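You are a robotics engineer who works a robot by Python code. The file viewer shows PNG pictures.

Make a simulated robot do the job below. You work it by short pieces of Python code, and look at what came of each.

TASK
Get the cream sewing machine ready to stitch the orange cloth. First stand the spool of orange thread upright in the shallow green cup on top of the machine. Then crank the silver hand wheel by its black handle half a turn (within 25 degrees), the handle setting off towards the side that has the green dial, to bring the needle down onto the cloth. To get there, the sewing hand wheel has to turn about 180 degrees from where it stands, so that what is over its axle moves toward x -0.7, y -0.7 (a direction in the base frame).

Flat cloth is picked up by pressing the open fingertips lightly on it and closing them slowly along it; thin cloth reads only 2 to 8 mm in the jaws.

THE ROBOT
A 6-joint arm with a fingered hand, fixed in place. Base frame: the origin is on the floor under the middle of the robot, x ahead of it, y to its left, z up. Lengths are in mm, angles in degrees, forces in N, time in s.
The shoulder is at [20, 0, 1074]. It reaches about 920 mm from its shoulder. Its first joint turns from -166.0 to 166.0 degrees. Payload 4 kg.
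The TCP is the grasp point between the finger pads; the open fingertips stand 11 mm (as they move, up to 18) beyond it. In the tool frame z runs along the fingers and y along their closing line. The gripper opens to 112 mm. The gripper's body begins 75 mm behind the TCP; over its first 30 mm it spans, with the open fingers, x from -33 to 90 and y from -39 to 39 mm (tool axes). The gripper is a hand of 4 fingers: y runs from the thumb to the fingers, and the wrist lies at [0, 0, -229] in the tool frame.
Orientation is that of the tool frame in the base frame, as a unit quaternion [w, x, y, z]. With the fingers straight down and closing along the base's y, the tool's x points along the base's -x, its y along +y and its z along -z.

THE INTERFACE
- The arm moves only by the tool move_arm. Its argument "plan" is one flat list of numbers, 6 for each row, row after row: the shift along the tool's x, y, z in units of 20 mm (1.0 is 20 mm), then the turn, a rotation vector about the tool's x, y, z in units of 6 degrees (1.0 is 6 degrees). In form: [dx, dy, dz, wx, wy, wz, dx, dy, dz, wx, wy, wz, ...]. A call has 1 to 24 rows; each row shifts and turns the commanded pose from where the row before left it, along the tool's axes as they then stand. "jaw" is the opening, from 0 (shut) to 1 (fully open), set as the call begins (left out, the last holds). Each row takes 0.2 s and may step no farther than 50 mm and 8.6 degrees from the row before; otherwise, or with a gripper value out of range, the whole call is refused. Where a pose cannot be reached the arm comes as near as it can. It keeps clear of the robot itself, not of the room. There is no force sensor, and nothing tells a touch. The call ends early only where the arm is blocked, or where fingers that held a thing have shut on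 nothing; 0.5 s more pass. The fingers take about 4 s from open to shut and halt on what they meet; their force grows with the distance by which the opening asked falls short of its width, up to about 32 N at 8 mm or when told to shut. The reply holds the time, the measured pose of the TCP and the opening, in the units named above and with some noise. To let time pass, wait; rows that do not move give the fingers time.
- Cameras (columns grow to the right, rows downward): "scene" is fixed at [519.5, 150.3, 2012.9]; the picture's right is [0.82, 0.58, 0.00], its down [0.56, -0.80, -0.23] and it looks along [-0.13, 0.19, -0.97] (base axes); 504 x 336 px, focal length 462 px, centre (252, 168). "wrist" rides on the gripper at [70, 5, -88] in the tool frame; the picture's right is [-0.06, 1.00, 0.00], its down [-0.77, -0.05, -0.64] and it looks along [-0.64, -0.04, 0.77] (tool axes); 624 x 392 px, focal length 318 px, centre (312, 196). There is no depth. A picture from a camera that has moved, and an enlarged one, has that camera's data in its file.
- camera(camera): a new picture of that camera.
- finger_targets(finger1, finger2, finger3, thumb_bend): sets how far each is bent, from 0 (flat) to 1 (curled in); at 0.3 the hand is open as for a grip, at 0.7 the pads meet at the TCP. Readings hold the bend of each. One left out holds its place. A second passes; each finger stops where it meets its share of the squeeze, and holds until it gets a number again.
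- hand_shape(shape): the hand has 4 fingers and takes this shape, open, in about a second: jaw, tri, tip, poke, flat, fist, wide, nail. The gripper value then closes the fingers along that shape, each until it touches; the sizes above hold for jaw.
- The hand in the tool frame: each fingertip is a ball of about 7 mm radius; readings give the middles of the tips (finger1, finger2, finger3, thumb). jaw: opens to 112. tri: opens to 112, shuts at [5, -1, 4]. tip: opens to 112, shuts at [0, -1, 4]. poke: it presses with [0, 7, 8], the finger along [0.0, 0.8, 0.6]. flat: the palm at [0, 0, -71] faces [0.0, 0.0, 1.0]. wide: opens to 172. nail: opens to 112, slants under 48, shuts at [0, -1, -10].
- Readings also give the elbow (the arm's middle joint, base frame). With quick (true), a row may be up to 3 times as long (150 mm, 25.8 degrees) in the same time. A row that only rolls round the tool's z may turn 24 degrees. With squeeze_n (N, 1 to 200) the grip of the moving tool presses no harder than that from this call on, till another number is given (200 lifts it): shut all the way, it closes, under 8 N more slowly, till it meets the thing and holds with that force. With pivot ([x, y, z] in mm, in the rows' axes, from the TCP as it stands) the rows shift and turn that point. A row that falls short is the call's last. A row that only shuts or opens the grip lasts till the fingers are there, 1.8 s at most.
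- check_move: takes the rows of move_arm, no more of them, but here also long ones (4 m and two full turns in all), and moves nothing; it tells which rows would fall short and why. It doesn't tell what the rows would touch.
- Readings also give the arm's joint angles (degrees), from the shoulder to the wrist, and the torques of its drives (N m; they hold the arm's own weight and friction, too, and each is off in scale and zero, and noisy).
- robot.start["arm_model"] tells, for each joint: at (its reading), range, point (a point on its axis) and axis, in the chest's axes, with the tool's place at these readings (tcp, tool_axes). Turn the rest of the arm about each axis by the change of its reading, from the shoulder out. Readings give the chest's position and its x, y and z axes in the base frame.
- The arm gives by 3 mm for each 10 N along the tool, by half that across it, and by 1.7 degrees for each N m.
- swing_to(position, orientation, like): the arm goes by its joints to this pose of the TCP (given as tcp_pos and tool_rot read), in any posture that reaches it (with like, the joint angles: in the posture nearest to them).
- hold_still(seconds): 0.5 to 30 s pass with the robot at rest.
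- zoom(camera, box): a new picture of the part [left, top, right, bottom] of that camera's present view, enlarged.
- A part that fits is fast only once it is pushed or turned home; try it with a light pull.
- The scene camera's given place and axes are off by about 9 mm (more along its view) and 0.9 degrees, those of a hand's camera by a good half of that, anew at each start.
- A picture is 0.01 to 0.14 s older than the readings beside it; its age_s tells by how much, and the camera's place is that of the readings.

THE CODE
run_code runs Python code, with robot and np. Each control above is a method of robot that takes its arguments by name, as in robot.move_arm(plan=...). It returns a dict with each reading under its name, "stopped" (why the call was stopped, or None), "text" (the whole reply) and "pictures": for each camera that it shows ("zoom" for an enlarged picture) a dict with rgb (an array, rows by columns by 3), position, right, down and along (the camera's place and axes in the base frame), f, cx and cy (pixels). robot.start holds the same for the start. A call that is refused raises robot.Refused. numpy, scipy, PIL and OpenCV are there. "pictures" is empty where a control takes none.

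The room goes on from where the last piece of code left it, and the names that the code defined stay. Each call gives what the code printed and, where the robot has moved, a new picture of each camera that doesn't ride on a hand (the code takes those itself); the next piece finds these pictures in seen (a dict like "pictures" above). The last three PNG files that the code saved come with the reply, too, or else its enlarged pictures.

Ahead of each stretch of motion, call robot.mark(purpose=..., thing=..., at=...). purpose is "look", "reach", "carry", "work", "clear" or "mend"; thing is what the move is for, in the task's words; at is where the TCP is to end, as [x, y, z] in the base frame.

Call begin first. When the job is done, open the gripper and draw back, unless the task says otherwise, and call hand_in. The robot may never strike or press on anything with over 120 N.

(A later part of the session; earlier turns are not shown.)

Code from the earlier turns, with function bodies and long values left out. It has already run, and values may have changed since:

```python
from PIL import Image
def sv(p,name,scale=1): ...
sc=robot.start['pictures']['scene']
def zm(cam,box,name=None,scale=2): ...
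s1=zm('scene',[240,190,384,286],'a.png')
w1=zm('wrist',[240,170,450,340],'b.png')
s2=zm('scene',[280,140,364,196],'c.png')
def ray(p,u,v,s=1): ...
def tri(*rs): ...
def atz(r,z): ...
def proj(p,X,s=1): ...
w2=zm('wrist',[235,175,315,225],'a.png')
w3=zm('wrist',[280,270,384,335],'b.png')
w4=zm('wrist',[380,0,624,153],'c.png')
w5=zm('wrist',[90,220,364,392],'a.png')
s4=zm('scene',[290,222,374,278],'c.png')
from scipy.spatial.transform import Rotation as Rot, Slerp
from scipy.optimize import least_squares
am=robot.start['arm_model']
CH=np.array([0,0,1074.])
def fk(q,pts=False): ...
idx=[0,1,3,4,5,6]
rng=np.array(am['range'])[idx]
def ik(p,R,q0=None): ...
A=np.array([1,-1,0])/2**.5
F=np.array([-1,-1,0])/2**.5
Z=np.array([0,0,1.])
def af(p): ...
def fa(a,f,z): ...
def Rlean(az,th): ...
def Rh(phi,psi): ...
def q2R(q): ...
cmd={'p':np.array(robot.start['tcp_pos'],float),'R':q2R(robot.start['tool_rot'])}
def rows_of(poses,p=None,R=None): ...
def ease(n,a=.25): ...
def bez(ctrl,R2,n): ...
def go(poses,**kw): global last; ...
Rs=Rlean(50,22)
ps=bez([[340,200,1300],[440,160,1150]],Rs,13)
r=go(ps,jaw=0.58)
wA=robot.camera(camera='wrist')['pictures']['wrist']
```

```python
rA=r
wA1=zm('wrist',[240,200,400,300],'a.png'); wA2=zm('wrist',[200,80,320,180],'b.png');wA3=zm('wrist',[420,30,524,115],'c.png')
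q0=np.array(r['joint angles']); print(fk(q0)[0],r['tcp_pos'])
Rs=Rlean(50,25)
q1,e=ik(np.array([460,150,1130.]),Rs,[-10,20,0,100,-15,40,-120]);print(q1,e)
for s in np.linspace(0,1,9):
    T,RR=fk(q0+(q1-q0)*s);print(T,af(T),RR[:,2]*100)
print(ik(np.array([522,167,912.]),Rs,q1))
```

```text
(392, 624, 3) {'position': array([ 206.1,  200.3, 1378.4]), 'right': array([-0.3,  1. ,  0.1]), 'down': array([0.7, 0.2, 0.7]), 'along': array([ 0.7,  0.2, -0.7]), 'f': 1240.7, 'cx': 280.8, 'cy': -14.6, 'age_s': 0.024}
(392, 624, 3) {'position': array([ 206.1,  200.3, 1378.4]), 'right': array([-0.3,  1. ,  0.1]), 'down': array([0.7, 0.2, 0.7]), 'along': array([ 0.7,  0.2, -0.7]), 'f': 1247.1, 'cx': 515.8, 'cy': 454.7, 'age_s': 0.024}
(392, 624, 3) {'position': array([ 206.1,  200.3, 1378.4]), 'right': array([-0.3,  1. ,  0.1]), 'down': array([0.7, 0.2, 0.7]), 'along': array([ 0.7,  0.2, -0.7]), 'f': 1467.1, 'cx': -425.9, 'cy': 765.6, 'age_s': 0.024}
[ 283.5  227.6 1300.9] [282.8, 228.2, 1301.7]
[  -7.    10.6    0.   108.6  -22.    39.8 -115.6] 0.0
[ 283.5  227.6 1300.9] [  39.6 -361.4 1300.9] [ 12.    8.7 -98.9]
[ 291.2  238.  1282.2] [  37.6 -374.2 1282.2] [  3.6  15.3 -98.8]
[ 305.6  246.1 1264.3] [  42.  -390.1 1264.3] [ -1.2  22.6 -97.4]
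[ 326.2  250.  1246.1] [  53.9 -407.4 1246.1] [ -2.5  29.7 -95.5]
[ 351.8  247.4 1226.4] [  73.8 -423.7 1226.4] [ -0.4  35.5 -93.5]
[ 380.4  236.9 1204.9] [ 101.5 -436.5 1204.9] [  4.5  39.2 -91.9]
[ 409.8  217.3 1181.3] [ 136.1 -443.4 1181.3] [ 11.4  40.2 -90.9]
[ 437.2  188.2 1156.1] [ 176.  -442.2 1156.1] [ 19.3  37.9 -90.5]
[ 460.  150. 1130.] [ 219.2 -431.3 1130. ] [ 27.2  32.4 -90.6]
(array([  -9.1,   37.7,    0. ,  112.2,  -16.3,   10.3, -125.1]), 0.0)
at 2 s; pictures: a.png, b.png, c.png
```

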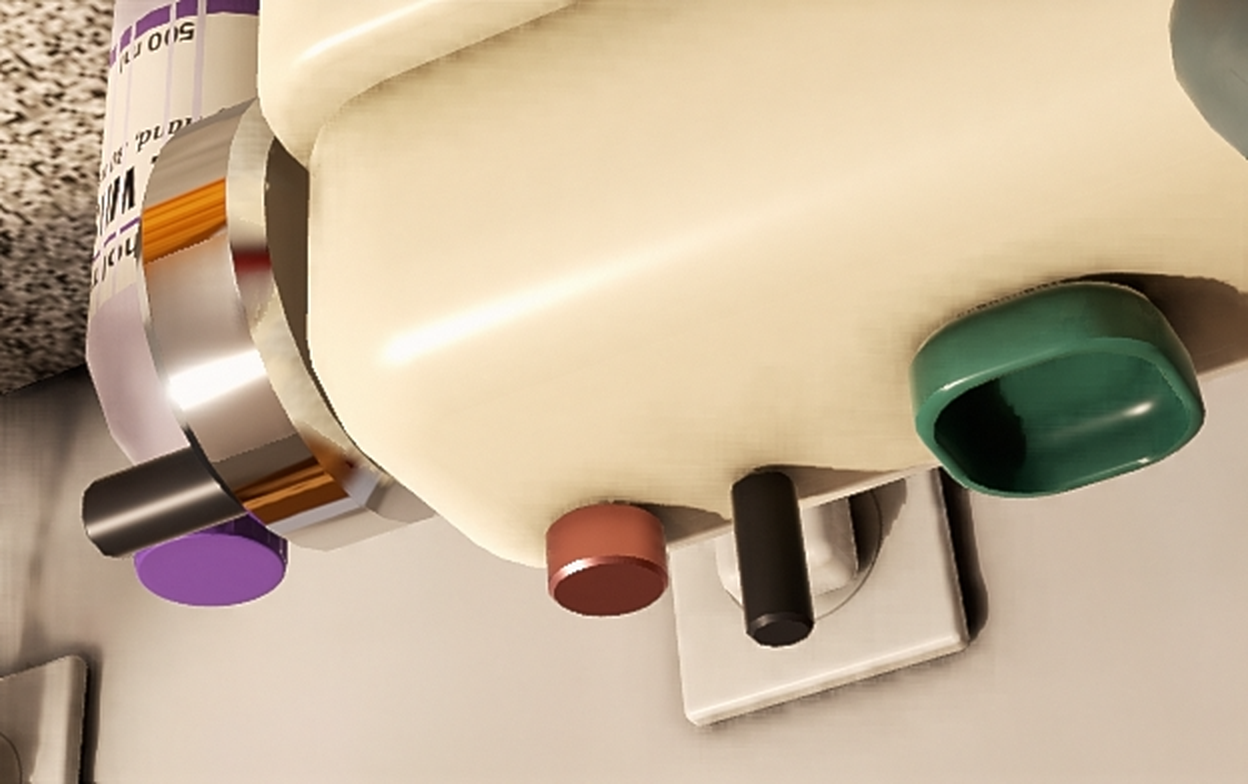

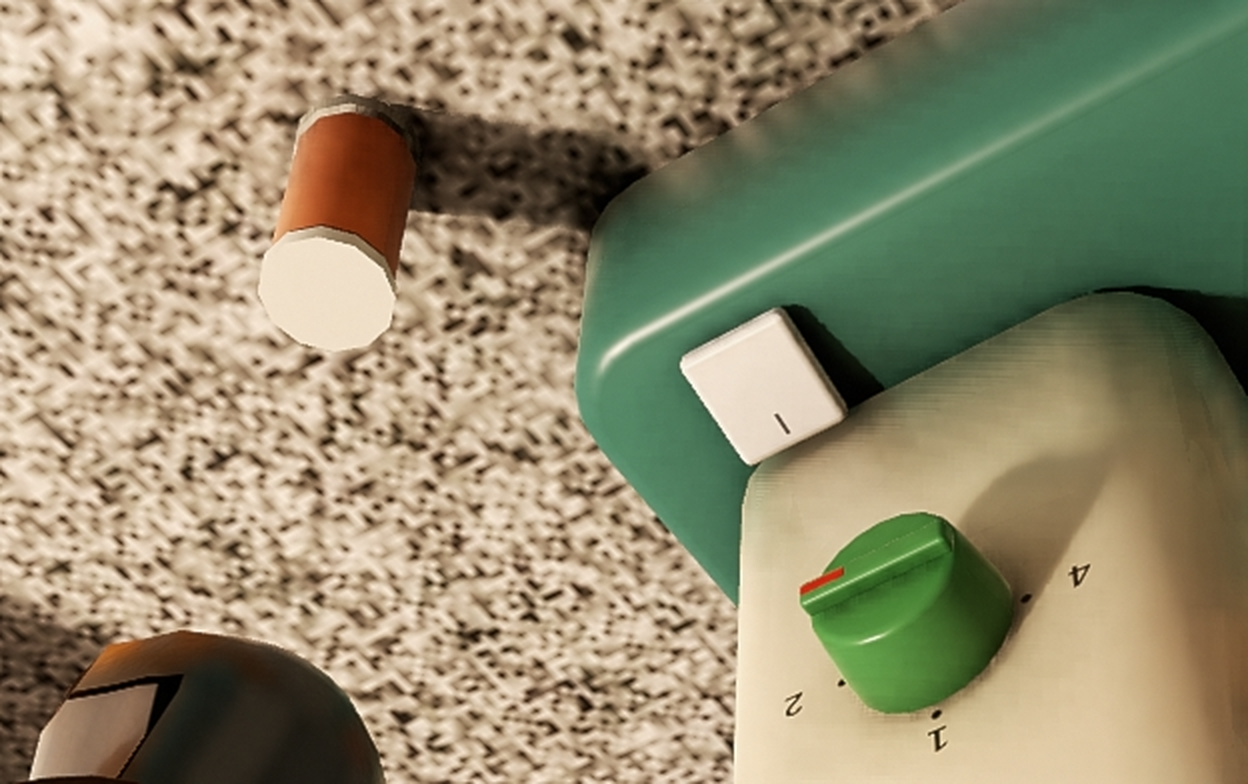

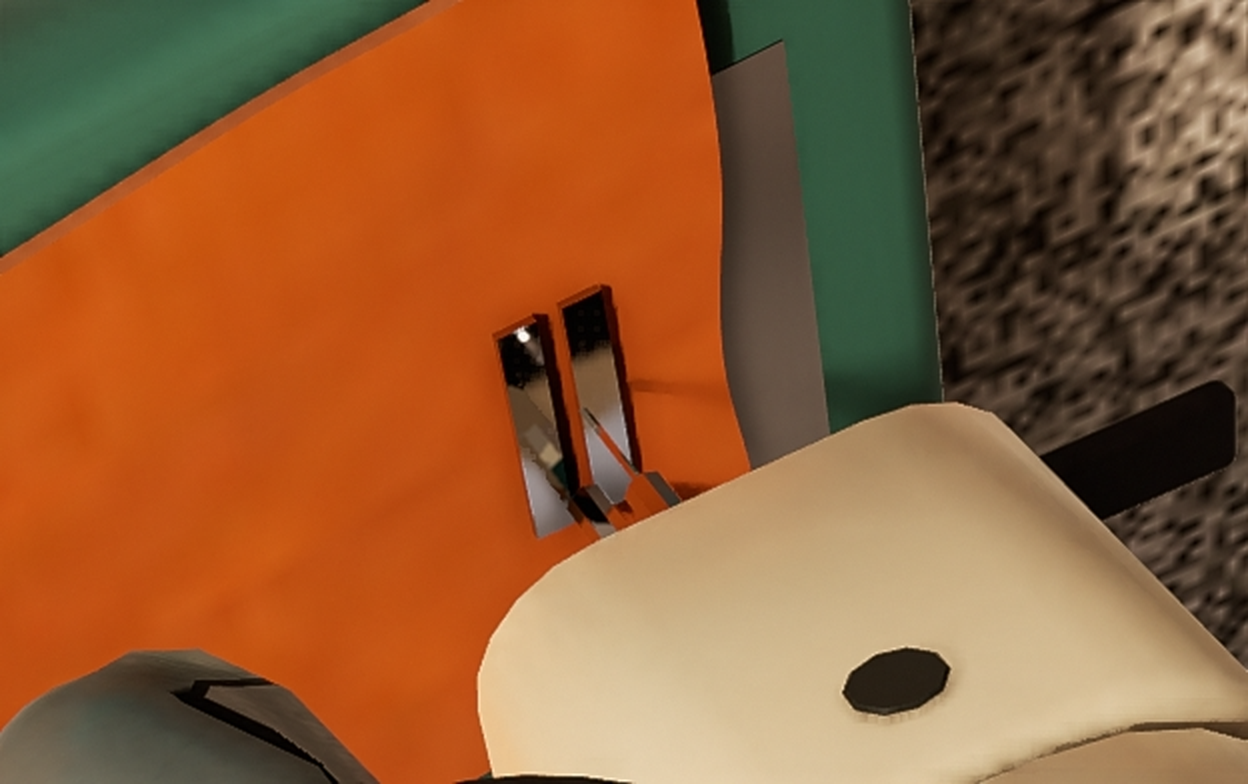

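```python
def R2q(R):
    x,y,z,w=Rot.from_matrix(R).as_quat(); return [float(w),float(x),float(y),float(z)]
robot.mark(purpose='reach',thing='spool of orange thread',at=[522,167,912])
p=np.array([470,140,1125.]); q1,e=ik(p,Rs,q1)
r=robot.swing_to(position=list(map(float,p)),orientation=R2q(Rs),like=list(map(float,q1))); print(r['text']); rB=r
cmd['p'],cmd['R']=p,Rs
wB=robot.camera(camera='wrist')['pictures']['wrist']; sv(wB,'a.png',2)
def zat(cam,X,h,name=None,base=None):
    base=base or robot.camera(camera=cam)['pictures'][cam]
    H,W=base['rgb'].shape[:2]; u,v=proj(base,X); w=h*W/H
    l=np.clip(u-w/2,0,W-w);t=np.clip(v-h/2,0,H-h)
    z=robot.zoom(camera=cam,box=[int(l),int(t),int(l+w),int(t+h)])['pictures']['zoom']
    if name: sv(z,name,2)
    return z
wB1=zat('wrist',[600,290,1110],130,'b.png',wB); wB2=zat('wrist',[520,215,945],140,'c.png',wB)
```

```text
clock: 5.3
tcp_pos: [470.3, 140.2, 1125.6]
tool_rot: [0.197, -0.412, 0.885, 0.091]
grip_width: 64.9
shape: jaw
bend: [0.47, 0.47, 0.47, 0.47]
fingertips: [[19.6, 39.9, 4.0], [0.1, 39.2, 4.1], [-18.9, 39.8, 3.8], [-1.0, -41.1, 3.3]]
joint angles: [-5.3, 12.0, 0.0, 107.7, -22.6, 39.6, -116.9]
joint torques: [-0.48, -11.36, -0.3, -6.46, -0.18, -0.29, -0.11]
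elbow: [137.0, 10.1, 1446.9]
chest position: [-0.0, -1.0, 1075.0]
chest axes: [[1.0, 0.0, 0.0], [0.0, 1.0, 0.0], [0.0, 0.0, 1.0]]
at 5 s; pictures: scene, a.png, b.png, c.png
```

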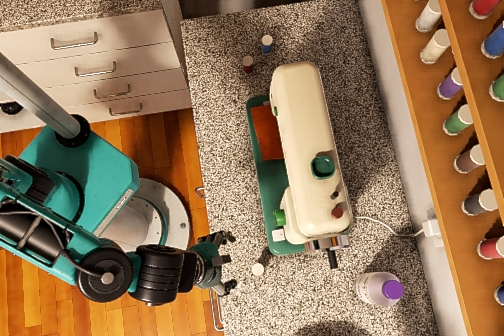

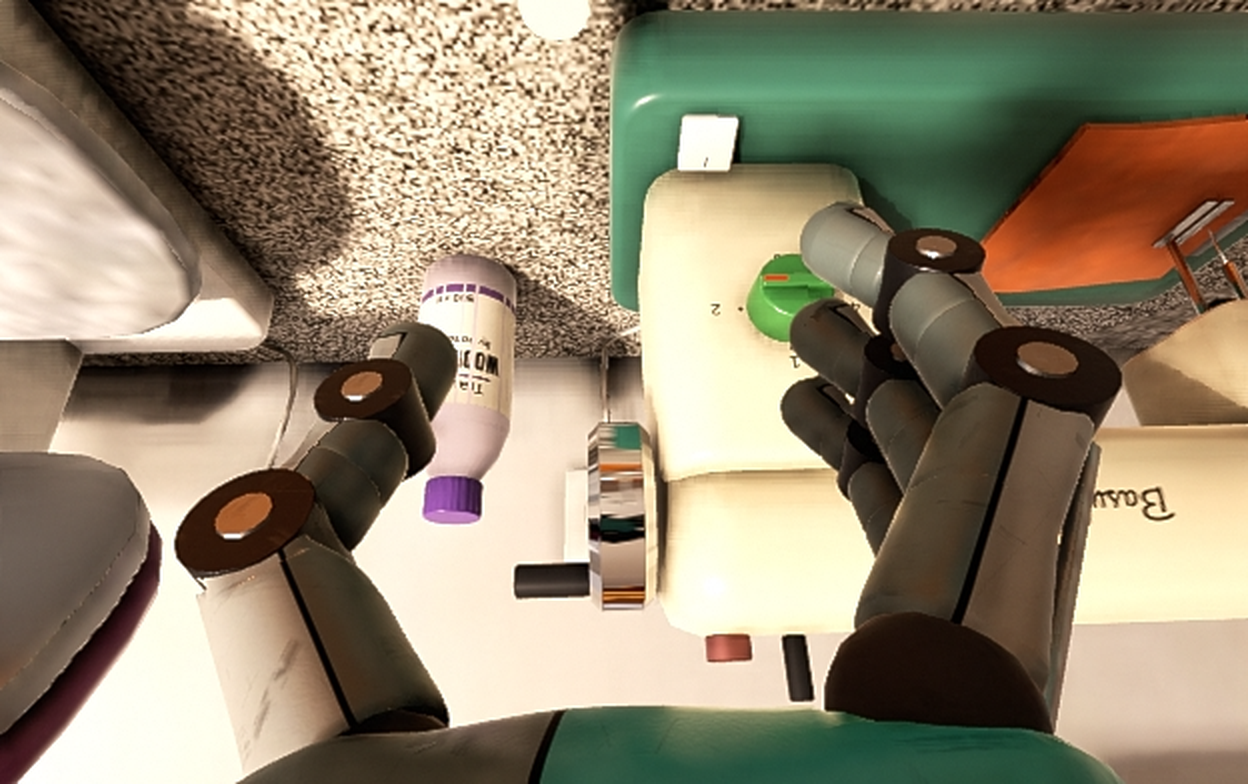

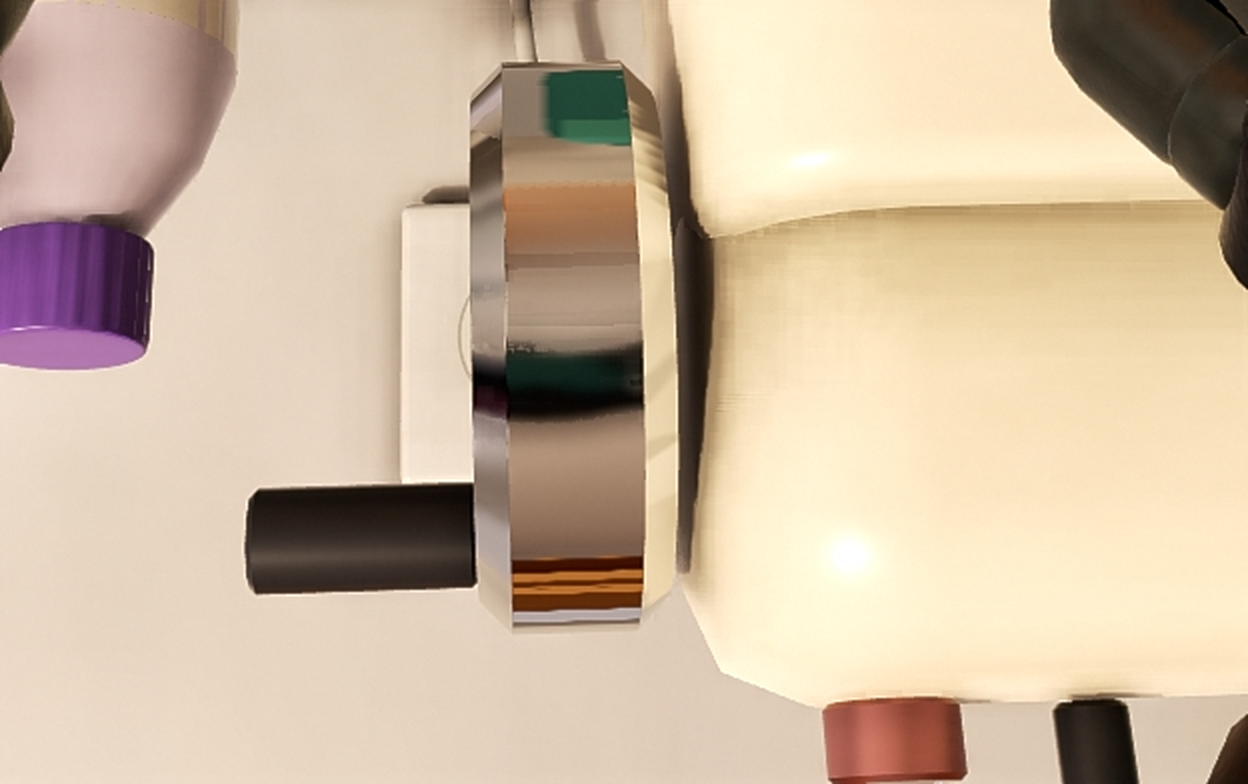

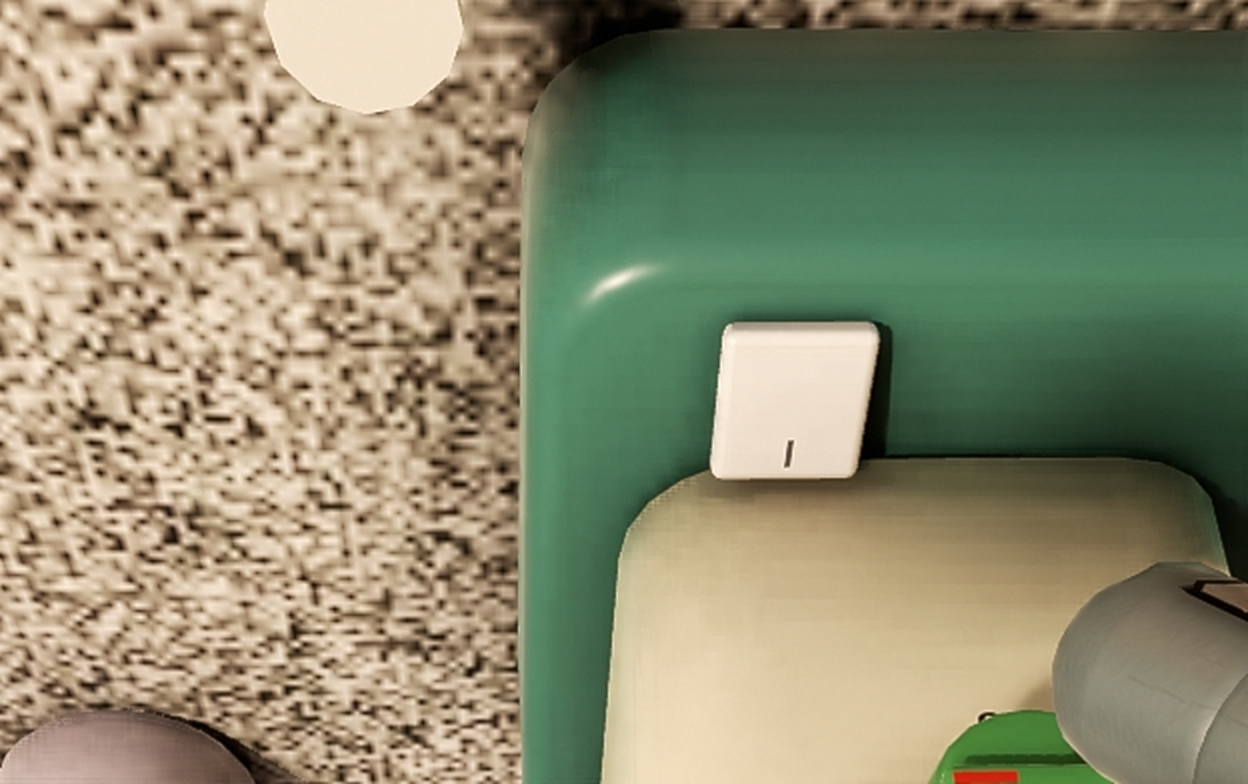

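```python
wB3=zm('wrist',[335,295,435,358],'a.png')
views={'0':robot.start,'A':rA,'B':rB}
obs=[]
def ob(n,p,v,u_,v_,s=2,su=1,svv=1): obs.append((n,p,v,u_/s,v_/s,su,svv))
ob('spool',s1,'S',125,555);ob('spool',w2,'0',478,436);ob('spool',wA2,'A',328,294);ob('spool',wB2,'B',364,10,svv=5)
ob('sw',s1,'S',292,311);ob('sw',w2,'0',1178,463);ob('sw',wA2,'A',782,423);ob('sw',wB2,'B',789,453)
ob('red',s1,'S',683,157);ob('red',w3,'0',896,568);ob('red',wA1,'A',608,590);ob('red',wB,'B',729.5,660.5)
ob('pin',s1,'S',670,30);ob('pin',w3,'0',1087,598);ob('pin',wA1,'A',780,633);ob('pin',wB,'B',801.5,700.5)
ob('tip',s4,'S',535,559);ob('tip',w3,'0',322,560,su=2,svv=2);ob('tip',wA1,'A',98,520);ob('tip',wB1,'B',248,541)
ob('cap',sc,'S',1180,868,3,2,2);ob('cap',w3,'0',600,598);ob('cap',wA1,'A',211,568);ob('cap',wB1,'B',70,347)
ob('cup',s2,'S',517,323);ob('cup',wA1,'A',1062,417);ob('cup',w1,'0',845,562)
ob('dot2',wA2,'A',841,683);ob('dot2',wB,'B',740,309)
ob('rs',sc,'S',743,182,3,2,2);ob('rs',w4,'0',686,82);ob('bs',sc,'S',801,119,3,2,2);ob('bs',w4,'0',957,88)
ob('cloth',sc,'S',787,482,3,2,2);ob('cloth',wA,'A',760,143);ob('cloth',wB,'B',1085,125)
ob('cloth2',sc,'S',752,322,3,2,2);ob('cloth2',wA,'A',956,36);ob('cloth2',w4,'0',266,420)
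def corr(p,v,x=None):
    x=X if x is None else x; q=dict(p)
    if v=='S': dR=Rot.from_rotvec(np.radians(x[3:6])).as_matrix(); dp=x[0:3]
    else:
        rr=views[v] if isinstance(v,str) else v
        Rt=q2R(rr['tool_rot']); dR=Rot.from_rotvec(Rt@np.radians(x[9:12])).as_matrix(); dp=Rt@x[6:9]
        if isinstance(v,str) and v in vk:
            k=12+6*vk.index(v); dp=dp+x[k:k+3]; dR=Rot.from_rotvec(np.radians(x[k+3:k+6])).as_matrix()@dR
    q['position']=p['position']+dp
    for k in('right','down','along'): q[k]=dR@p[k]
    return q
def ba():
    global X,vk,PT
    vk=list(views); names=sorted({o[0] for o in obs}); n0=12+6*len(vk)
    P0=[tri(*[ray(o[1],o[3],o[4]) for o in obs if o[0]==n])[0] for n in names]
    sg=np.r_[[6,6,10],[.6]*3,[3.5]*3,[.35]*3,([.5]*3+[.1]*3)*len(vk)]
    def f(x):
        res=[]
        for n,p,v,u,vv,su,svv in obs:
            k=n0+3*names.index(n); e=(proj(corr(p,v,x),x[k:k+3])-[u,vv])/p['f']/0.0012
            res+=[e[0]/su,e[1]/svv]
        return np.r_[res,x[:n0]/sg]
    s=least_squares(f,np.r_[np.zeros(n0),np.ravel(P0)]); X=s.x; C=np.sqrt(np.diag(np.linalg.inv(s.jac.T@s.jac)))
    PT={n:X[n0+3*i:n0+3*i+3] for i,n in enumerate(names)}
    print('scene',X[:6],'wrist',X[6:12],C[6:12],'cost',s.cost,'max',abs(s.fun).max())
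    for i,n in enumerate(names): print(n,PT[n],af(PT[n]),C[n0+3*i:n0+3*i+3])
ba()
import cv2
im=np.array(Image.fromarray(wB['rgb']).resize((1248,784)))
Rt=q2R(rB['tool_rot'])
for t in rB['fingertips']:
    Xw=np.array(rB['tcp_pos'])+Rt@np.array(t)
    for pp,c in((wB,(255,0,0)),(corr(wB,'B'),(0,255,0))):
        u=proj(pp,Xw,2); rad=7/((Xw-pp['position'])@pp['along'])*pp['f']*2
        cv2.circle(im,tuple(map(int,u)),int(rad),c,1)
Image.fromarray(im).save('b.png')
```

```text
(392, 624, 3) {'position': array([ 401.8,   66.3, 1176. ]), 'right': array([-0.7,  0.7,  0. ]), 'down': array([0.3, 0.3, 0.9]), 'along': array([ 0.6,  0.7, -0.4]), 'f': 1979.4, 'cx': -142.2, 'cy': -616.0, 'age_s': 0.026}
scene [2.1 1.  5.  0.2 0.  0.6] wrist [ 1.1  4.5 -1.7 -0.2 -0.1 -0.1] [3.  2.5 3.1 0.2 0.2 0.2] cost 5.486729214809208 max 1.2954163481283143
bs [203.5 660.5 928.7] [-323.2 -610.9  928.7] [3.  5.1 8.1]
cap [ 762.7  297.5 1070.9] [ 328.9 -749.7 1070.9] [2.7 2.5 3.9]
cloth [383.1 387.5 938. ] [  -3.1 -544.9  938. ] [2.2 2.2 4.4]
cloth2 [280.6 477.9 943.2] [-139.5 -536.3  943.2] [2.5 2.3 4.9]
cup [ 513.   394.9 1166.9] [  83.5 -642.  1166.9] [2.  1.9 3.6]
dot2 [ 520.8  281.1 1026.3] [ 169.5 -567.1 1026.3] [2.  2.3 3.9]
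pin [ 560.6  361.  1184.6] [ 141.2 -651.7 1184.6] [1.7 2.  3.4]
red [ 583.1  338.6 1166.8] [ 172.9 -651.8 1166.8] [1.7 2.1 3.5]
rs [197.3 583.9 928. ] [-273.4 -552.4  928. ] [3.  4.3 8.2]
spool [524.  173.2 932.2] [ 248.1 -493.   932.2] [2.4 2.7 4.5]
sw [522.3 269.1 947.2] [ 179.1 -559.6  947.2] [2.2 2.4 4.3]
tip [ 639.5  254.2 1131.1] [ 272.4 -631.9 1131.1] [2.  2.4 3.6]
at 5 s; pictures: a.png, b.png
```

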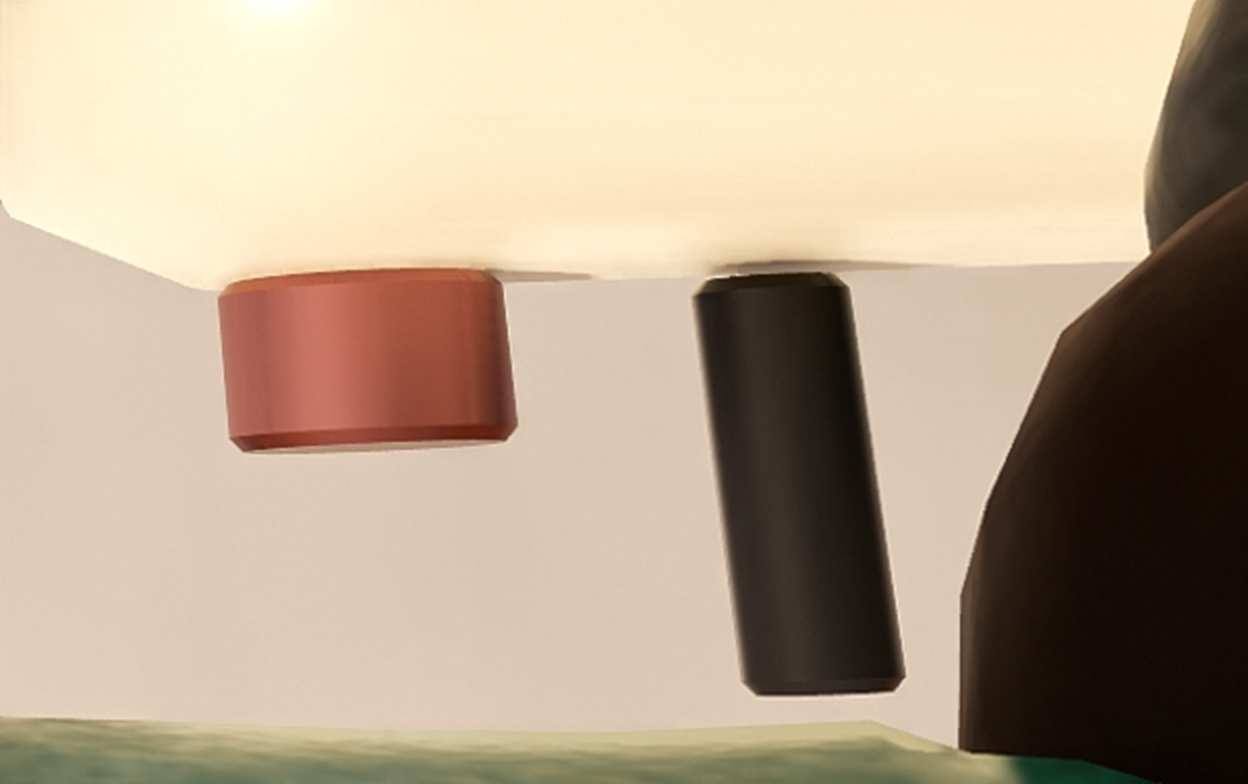

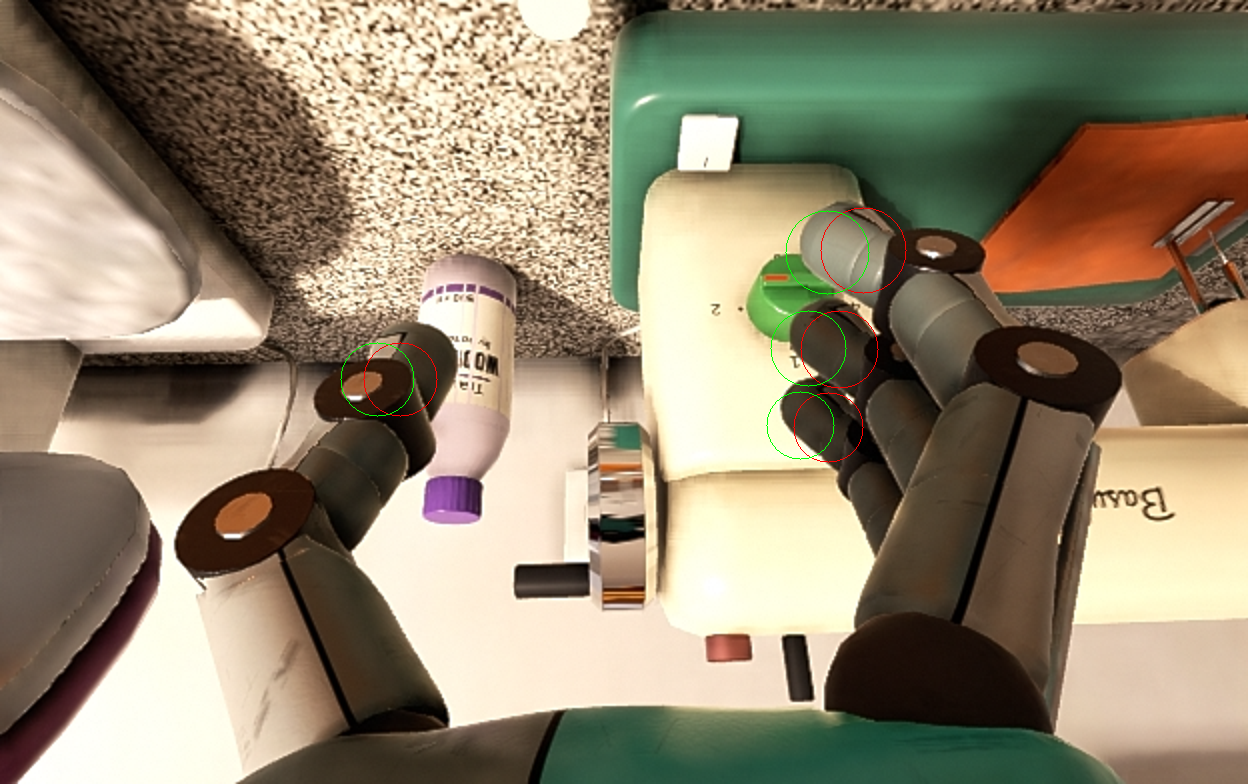

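```python
toolobs=[(np.array([0,-0.7,5.]),wB,'B',623.5/2,350/2,1.5,6)]
def ba():
    global X,vk,PT
    vk=list(views); names=sorted({o[0] for o in obs}); n0=12+6*len(vk)
    P0=[tri(*[ray(o[1],o[3],o[4]) for o in obs if o[0]==n])[0] for n in names]
    sg=np.r_[[6,6,10],[.6]*3,[3.5]*3,[.35]*3,([.5]*3+[.1]*3)*len(vk)]
    def f(x):
        res=[]
        for n,p,v,u,vv,su,svv in obs:
            k=n0+3*names.index(n); e=(proj(corr(p,v,x),x[k:k+3])-[u,vv])/p['f']/0.0012
            res+=[e[0]/su,e[1]/svv]
        for t,p,v,u,vv,su,svv in toolobs:
            e=proj(corr(p,views[v],x),np.array(views[v]['tcp_pos'])+q2R(views[v]['tool_rot'])@t)-[u,vv]; res+=[e[0]/su,e[1]/svv]
        return np.r_[res,x[:n0]/sg]
    s=least_squares(f,np.r_[np.zeros(n0),np.ravel(P0)]); X=s.x; C=np.sqrt(np.diag(np.linalg.inv(s.jac.T@s.jac)))
    PT={n:X[n0+3*i:n0+3*i+3] for i,n in enumerate(names)}
    print('scene',X[:6],'wrist',X[6:12],C[6:12],'cost',s.cost,'max',abs(s.fun).max())
    for i,n in enumerate(names): print(n,PT[n],af(PT[n]),C[n0+3*i:n0+3*i+3])
ba()
G=PT['spool']+[0,0,-14]
hov=G-Rs[:,2]*55
ps=bez([hov-Rs[:,2]*50,hov],Rs,7)
def chk(ps):
    t=robot.check_move(plan=rows_of(ps))['text']; print(t); return 'would fall short: row' not in t
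chk(ps); print(G,hov)
```

```text
scene [ 3.3 -1.8  9.9  0.1 -0.1  0.7] wrist [ 1.9 -1.5 -4.  -0.3 -0.3 -0.4] [2.1 0.8 2.5 0.2 0.2 0.2] cost 8.56833132102737 max 1.219588664108837
bs [204.2 659.1 926.5] [-321.7 -610.5  926.5] [2.6 5.  7.4]
cap [ 766.7  294.9 1073.5] [ 333.6 -750.6 1073.5] [2.1 2.3 2.7]
cloth [385.6 383.7 939. ] [   1.4 -544.   939. ] [1.7 1.6 3. ]
cloth2 [282.4 474.6 942.6] [-135.9 -535.3  942.6] [2.  1.8 3.7]
cup [ 515.7  391.7 1168.9] [  87.7 -641.7 1168.9] [1.6 1.4 2.4]
dot2 [ 524.1  277.3 1028. ] [ 174.5 -566.7 1028. ] [1.5 1.8 2.6]
pin [ 563.4  357.6 1187.1] [ 145.5 -651.3 1187.1] [1.2 1.5 2.3]
red [ 586.1  335.3 1169.2] [ 177.3 -651.5 1169.2] [1.3 1.6 2.3]
rs [198.3 581.8 925.6] [-271.2 -551.6  925.6] [2.6 4.1 7.5]
spool [527.9 169.  933.5] [ 253.7 -492.8  933.5] [1.8 2.  3.2]
sw [525.8 265.3 948.6] [ 184.2 -559.4  948.6] [1.6 1.9 2.9]
tip [ 643.   250.7 1133.4] [ 277.4 -631.9 1133.4] [1.5 1.9 2.4]
every row is in reach
fingertips at the last pose, as now bent (base frame): [[473.0, 164.0, 958.0], [484.0, 178.0, 966.0], [495.0, 191.0, 974.0], [545.0, 126.0, 967.0]]
[527.9 169.  919.5] [513.  151.2 969.4]
at 5 s; pictures: scene
```

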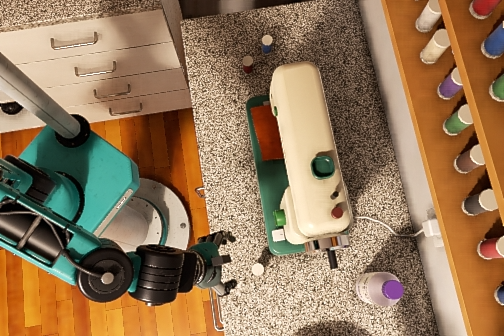

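```python
robot.mark(purpose='reach',thing='spool of orange thread',at=[float(v) for v in G])
r=go(ps,jaw=0.46); rC=r; views['C']=r
wC=robot.camera(camera='wrist')['pictures']['wrist']; sv(wC,'a.png',2)
wC1=zat('wrist',PT['spool']+[0,0,-10],170,'b.png',wC)
print(proj(corr(wC1,r),PT['spool'],2))
```

```text
clock: 7.1
tcp_pos: [513.1, 150.3, 968.2]
tool_rot: [0.196, -0.412, 0.885, 0.092]
grip_width: 50.9
shape: jaw
bend: [0.52, 0.52, 0.52, 0.52]
fingertips: [[18.8, 32.4, 3.4], [-0.2, 32.2, 3.6], [-18.8, 31.4, 4.1], [0.3, -32.1, 2.9]]
joint angles: [-7.1, 30.2, 0.0, 112.7, -17.5, 17.4, -124.6]
joint torques: [0.14, -16.45, -0.14, -5.0, -0.35, -0.4, -0.16]
elbow: [244.6, 28.2, 1391.1]
joints allow a turn about the tool's z of: [290.0, -40.0]
chest position: [-0.0, -1.0, 1075.0]
chest axes: [[1.0, 0.0, 0.0], [0.0, 1.0, 0.0], [0.0, 0.0, 1.0]]
stopped None err [ 0.1 -0.9 -1.2] [ 0.1  0.1 -0.1]
[633.3 462.9]
at 7 s; pictures: scene, a.png, b.png
```

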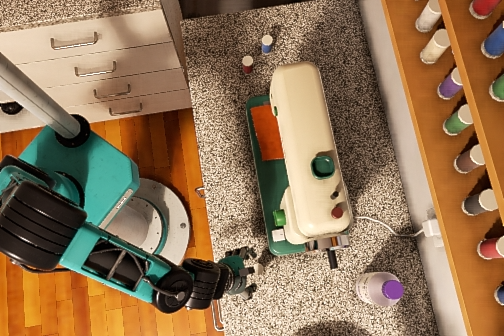

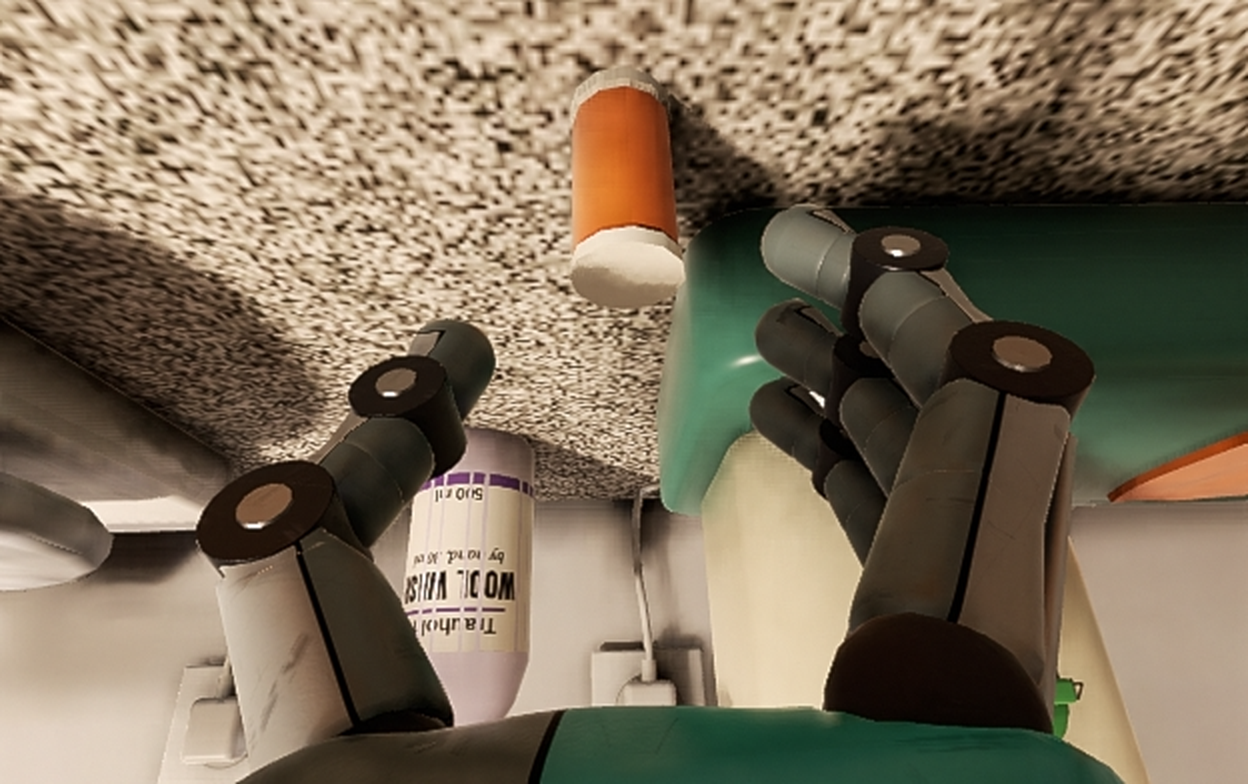

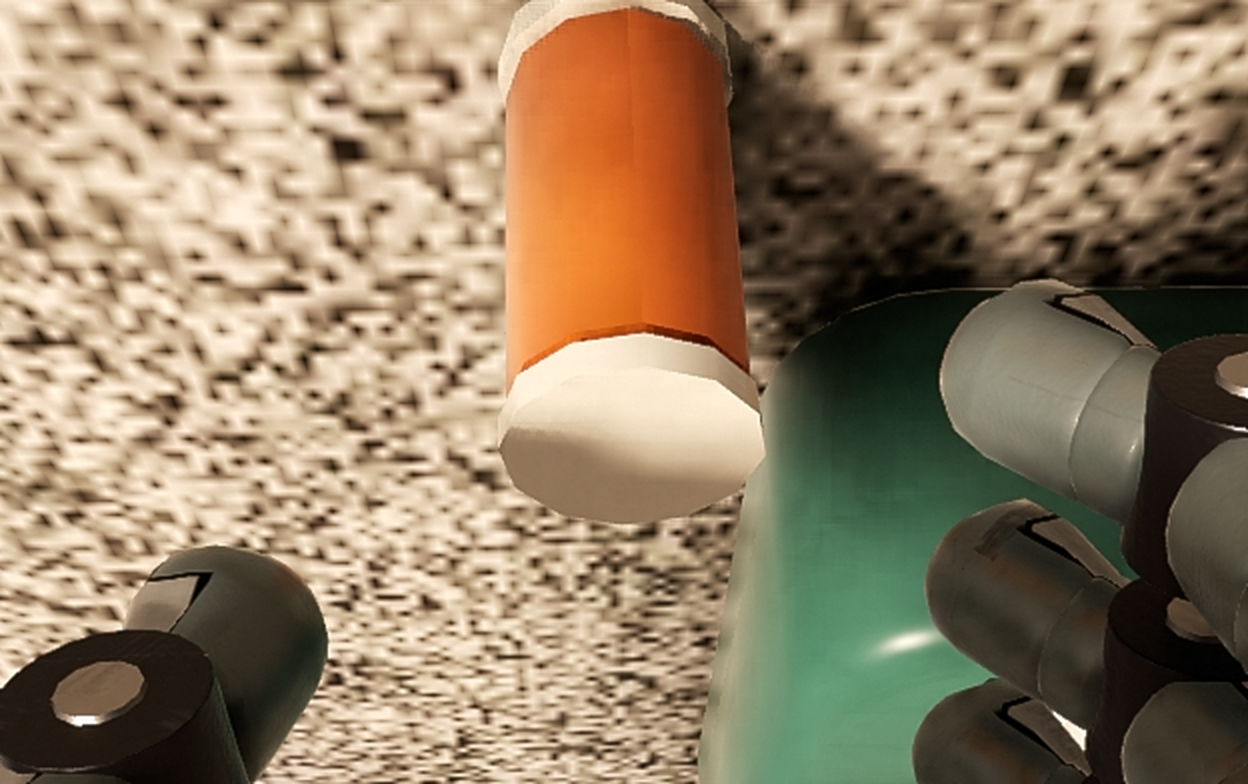

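```python
ob('spool',wC1,'C',632,448)
toolobs.append((np.array([0,-0.3,5.]),wC,'C',625/2,350/2,1.5,6))
ba()
c=corr(wC,'C'); S=PT['spool']
print('diam',264/2/wC1['f']*((S-c['position'])@c['along']))
for z in (874,877,880,883): print(z,atz(ray(c,620,67,2),z)-S, np.linalg.norm((atz(ray(c,620,67,2),z)-S)[:2]))
G=S+[0,0,-16]-Rs[:,2]*4.5
ps=bez([G],Rs,5);chk(ps);print(G)
cs=corr(s1,'S')
print('base corner',[af(atz(ray(cs,u,v,2),915)) for u,v in ((143,20),(202,400),(225,445),(275,462),(450,437))])
print([af(G+Rs@np.array(t)) for t in rC['fingertips']])
```

```text
scene [ 3.6 -2.5 10.9  0.1 -0.1  0.7] wrist [ 2.2 -1.7 -4.4 -0.3 -0.2 -0.3] [1.9 0.6 2.3 0.2 0.1 0.2] cost 9.207966926150446 max 1.2478551658792818
bs [203.5 659.7 925.9] [-322.6 -610.4  925.9] [2.4 4.9 7.2]
cap [ 767.   294.5 1072.4] [ 334.1 -750.6 1072.4] [1.9 2.3 2. ]
cloth [385.1 383.6 938.1] [   1.  -543.5  938.1] [1.5 1.5 2.3]
cloth2 [281.7 474.7 942.1] [-136.5 -534.8  942.1] [1.8 1.8 3.3]
cup [ 515.7  391.5 1168.4] [  87.8 -641.5 1168.4] [1.6 1.4 2.1]
dot2 [ 524.   277.  1027.2] [ 174.6 -566.4 1027.2] [1.4 1.7 2. ]
pin [ 563.5  357.4 1186.4] [ 145.7 -651.2 1186.4] [1.2 1.5 1.9]
red [ 586.2  335.1 1168.6] [ 177.5 -651.4 1168.6] [1.2 1.6 1.9]
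rs [197.6 582.3 924.9] [-272.  -551.4  924.9] [2.3 4.1 7.3]
spool [527.9 168.5 931.8] [ 254.1 -492.4  931.8] [1.7 1.9 2.1]
sw [525.7 265.  947.5] [ 184.3 -559.1  947.5] [1.4 1.8 2.2]
tip [ 643.1  250.3 1132.7] [ 277.7 -631.7 1132.7] [1.4 1.8 1.9]
diam 27.6285912699976
874 [ -8.   -8.9 -57.8] 11.94820228607641
877 [ -9.6 -10.6 -54.8] 14.292687761830235
880 [-11.1 -12.4 -51.8] 16.637196633833156
883 [-12.7 -14.1 -48.8] 18.98172023279167
every row is in reach
fingertips at the last pose, as now bent (base frame): [[492.0, 176.0, 908.0], [503.0, 189.0, 916.0], [514.0, 202.0, 924.0], [553.0, 147.0, 917.0]]
[526.7 167.1 919.9]
base corner [array([  74.8, -527.7,  915. ]), array([ 206.9, -526.3,  915. ]), array([ 222.9, -531.5,  915. ]), array([ 231.1, -547.2,  915. ]), array([ 232.3, -607.1,  915. ])]
[array([ 223.4, -472.2,  908.9]), array([ 222. , -489.4,  916.7]), array([ 221.4, -506.5,  924.1]), array([ 286.2, -494.3,  917.2])]
at 7 s; pictures: scene
```

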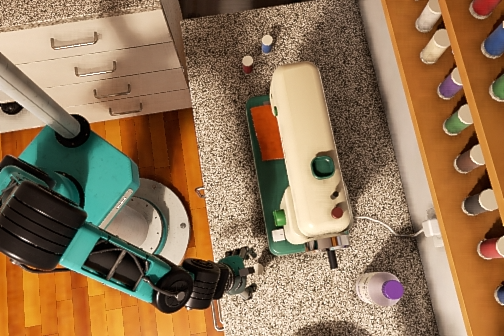

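```python
robot.mark(purpose='reach',thing='spool of orange thread',at=[float(v) for v in G])
r=go(ps)
wD0=robot.camera(camera='wrist')['pictures']['wrist']; sv(wD0,'a.png',2); rD0=r
r=go([(G,Rs)],jaw=0.16,squeeze_n=15); rD=r
wD=robot.camera(camera='wrist')['pictures']['wrist']; sv(wD,'b.png',2)
```

```text
clock: 8.4
tcp_pos: [526.9, 166.2, 919.9]
tool_rot: [0.196, -0.412, 0.885, 0.092]
grip_width: 51.0
shape: jaw
bend: [0.52, 0.52, 0.52, 0.52]
fingertips: [[18.8, 32.4, 3.4], [-0.2, 32.2, 3.6], [-18.8, 31.4, 4.1], [0.3, -32.1, 2.9]]
joint angles: [-9.0, 37.2, 0.0, 111.0, -16.4, 11.9, -124.7]
joint torques: [-0.32, -18.12, -0.21, -4.65, -0.27, -0.48, -0.13]
elbow: [282.1, 40.9, 1361.4]
joints allow a turn about the tool's z of: [290.0, -40.0]
chest position: [-0.0, -1.0, 1075.0]
chest axes: [[1.0, 0.0, 0.0], [0.0, 1.0, 0.0], [0.0, 0.0, 1.0]]
stopped None err [ 0.2 -0.9 -0. ] [ 0.1  0.1 -0.1]
clock: 10.3
tcp_pos: [527.0, 166.2, 920.4]
tool_rot: [0.196, -0.412, 0.885, 0.092]
grip_width: 15.4
shape: jaw
bend: [0.68, 0.63, 0.68, 0.65]
fingertips: [[19.2, 9.5, 3.8], [0.3, 15.7, 3.5], [-20.1, 9.5, 3.3], [-0.3, -11.2, 1.3]]
joint angles: [-9.0, 37.2, 0.0, 111.0, -16.4, 11.9, -124.6]
joint torques: [-0.06, -17.93, -0.46, -4.64, -0.32, -0.26, -0.16]
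elbow: [282.1, 40.9, 1361.4]
joints allow a turn about the tool's z of: [290.0, -40.0]
chest position: [-0.0, -1.0, 1075.0]
chest axes: [[1.0, 0.0, 0.0], [0.0, 1.0, 0.0], [0.0, 0.0, 1.0]]
stopped None err [ 0.3 -0.9  0.5] [ 0.1  0.1 -0.1]
at 10 s; pictures: scene, a.png, b.png
```

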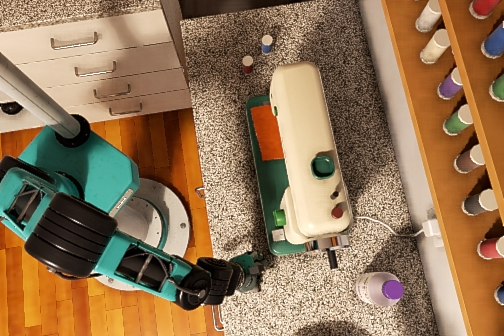

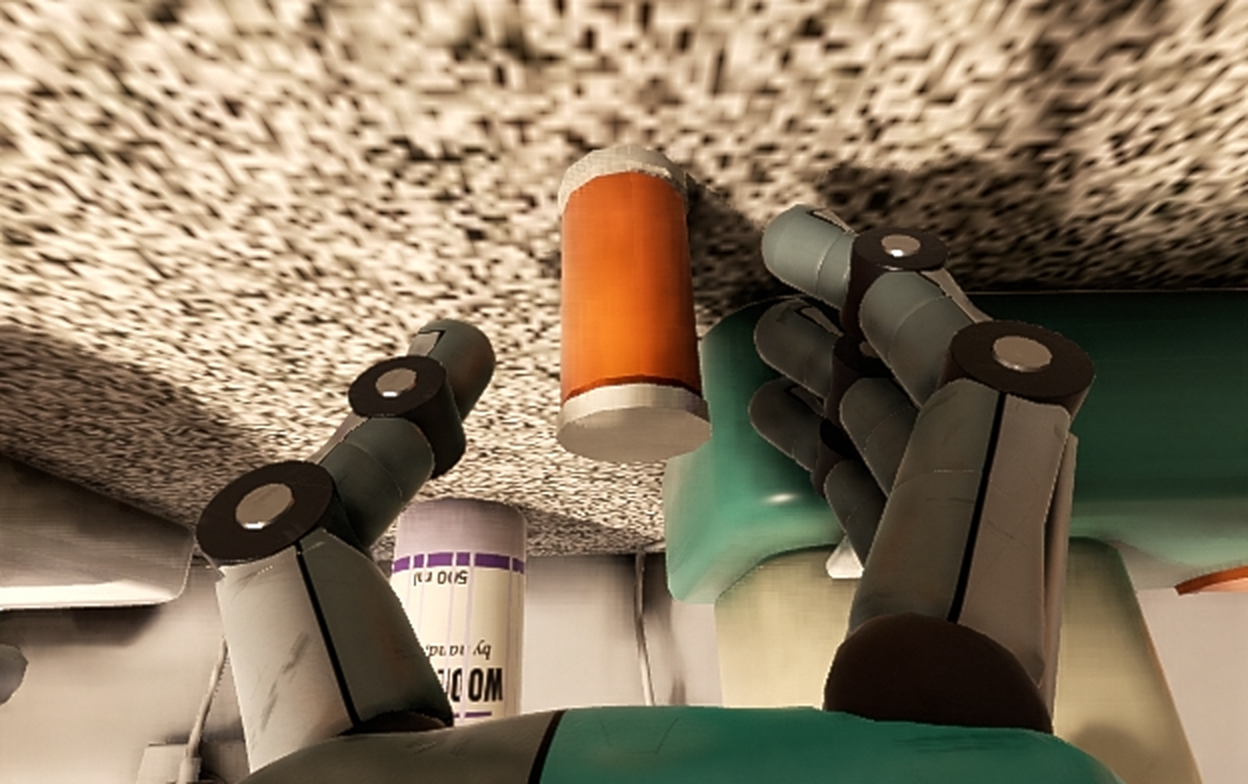

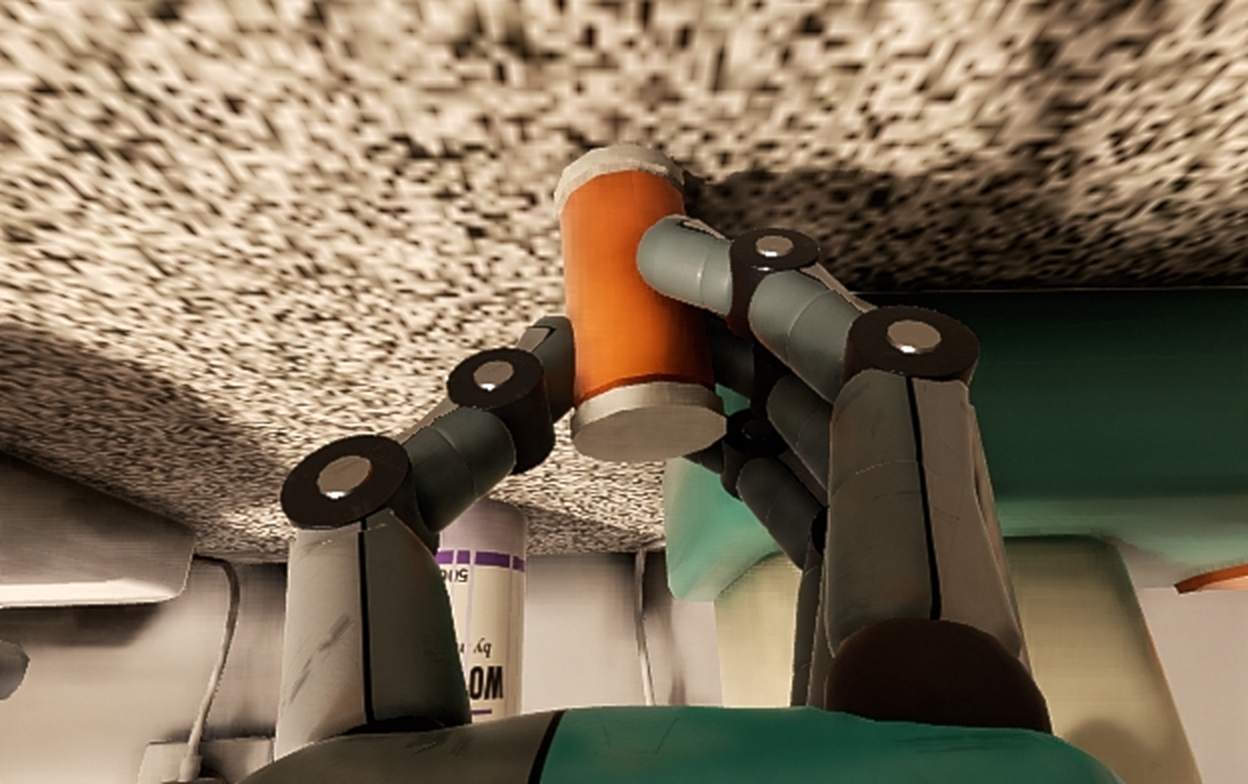

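```python
wD1=zm('wrist',[220,130,420,255],'a.png')
sD=zm('scene',[216,238,300,294],'b.png')
views['D0']=rD0; ob('spool',wD0,'D0',633.5,433); ba()
print(q2R(rD0['tool_rot']).T@(PT['spool']-rD0['tcp_pos']))
print(robot.camera(camera='wrist')['text'])
```

```text
(392, 624, 3) {'position': array([458.2,  93.1, 970.6]), 'right': array([-0.7,  0.7,  0. ]), 'down': array([0.3, 0.3, 0.9]), 'along': array([ 0.6,  0.7, -0.4]), 'f': 992.6, 'cx': 287.0, 'cy': 206.9, 'age_s': 0.039}
(336, 504, 3) {'position': array([ 519.5,  150.3, 2012.9]), 'right': array([0.8, 0.6, 0. ]), 'down': array([ 0.6, -0.8, -0.2]), 'along': array([-0.1,  0.2, -1. ]), 'f': 2769.5, 'cx': 216.0, 'cy': -420.0, 'age_s': 0.08}
scene [ 3.7 -2.8 10.5  0.1 -0.1  0.7] wrist [ 2.1 -1.8 -4.2 -0.3 -0.2 -0.3] [1.8 0.6 2.3 0.1 0.1 0.2] cost 9.430547058641 max 1.2125761785024778
bs [203.6 659.9 926.2] [-322.6 -610.5  926.2] [2.3 4.9 7.1]
cap [ 766.8  294.7 1072.3] [ 333.9 -750.6 1072.3] [1.9 2.3 2. ]
cloth [385.  383.8 938.3] [   0.8 -543.6  938.3] [1.4 1.5 2.2]
cloth2 [281.7 474.9 942.3] [-136.6 -535.   942.3] [1.7 1.7 3.3]
cup [ 515.7  391.6 1168.4] [  87.7 -641.5 1168.4] [1.6 1.4 2. ]
dot2 [ 523.9  277.2 1027.2] [ 174.4 -566.5 1027.2] [1.3 1.7 2. ]
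pin [ 563.5  357.5 1186.4] [ 145.6 -651.2 1186.4] [1.2 1.5 1.9]
red [ 586.1  335.1 1168.5] [ 177.5 -651.4 1168.5] [1.2 1.6 1.9]
rs [197.6 582.5 925.2] [-272.1 -551.6  925.2] [2.3 4.1 7.3]
spool [527.8 168.8 931.7] [ 253.8 -492.6  931.7] [1.6 1.8 2. ]
sw [525.6 265.3 947.4] [ 184.1 -559.2  947.4] [1.4 1.7 2.1]
tip [ 643.   250.4 1132.6] [ 277.6 -631.7 1132.6] [1.4 1.8 1.9]
[-7.3  1.  -9.6]
taken
at 10 s; pictures: a.png, b.png
```

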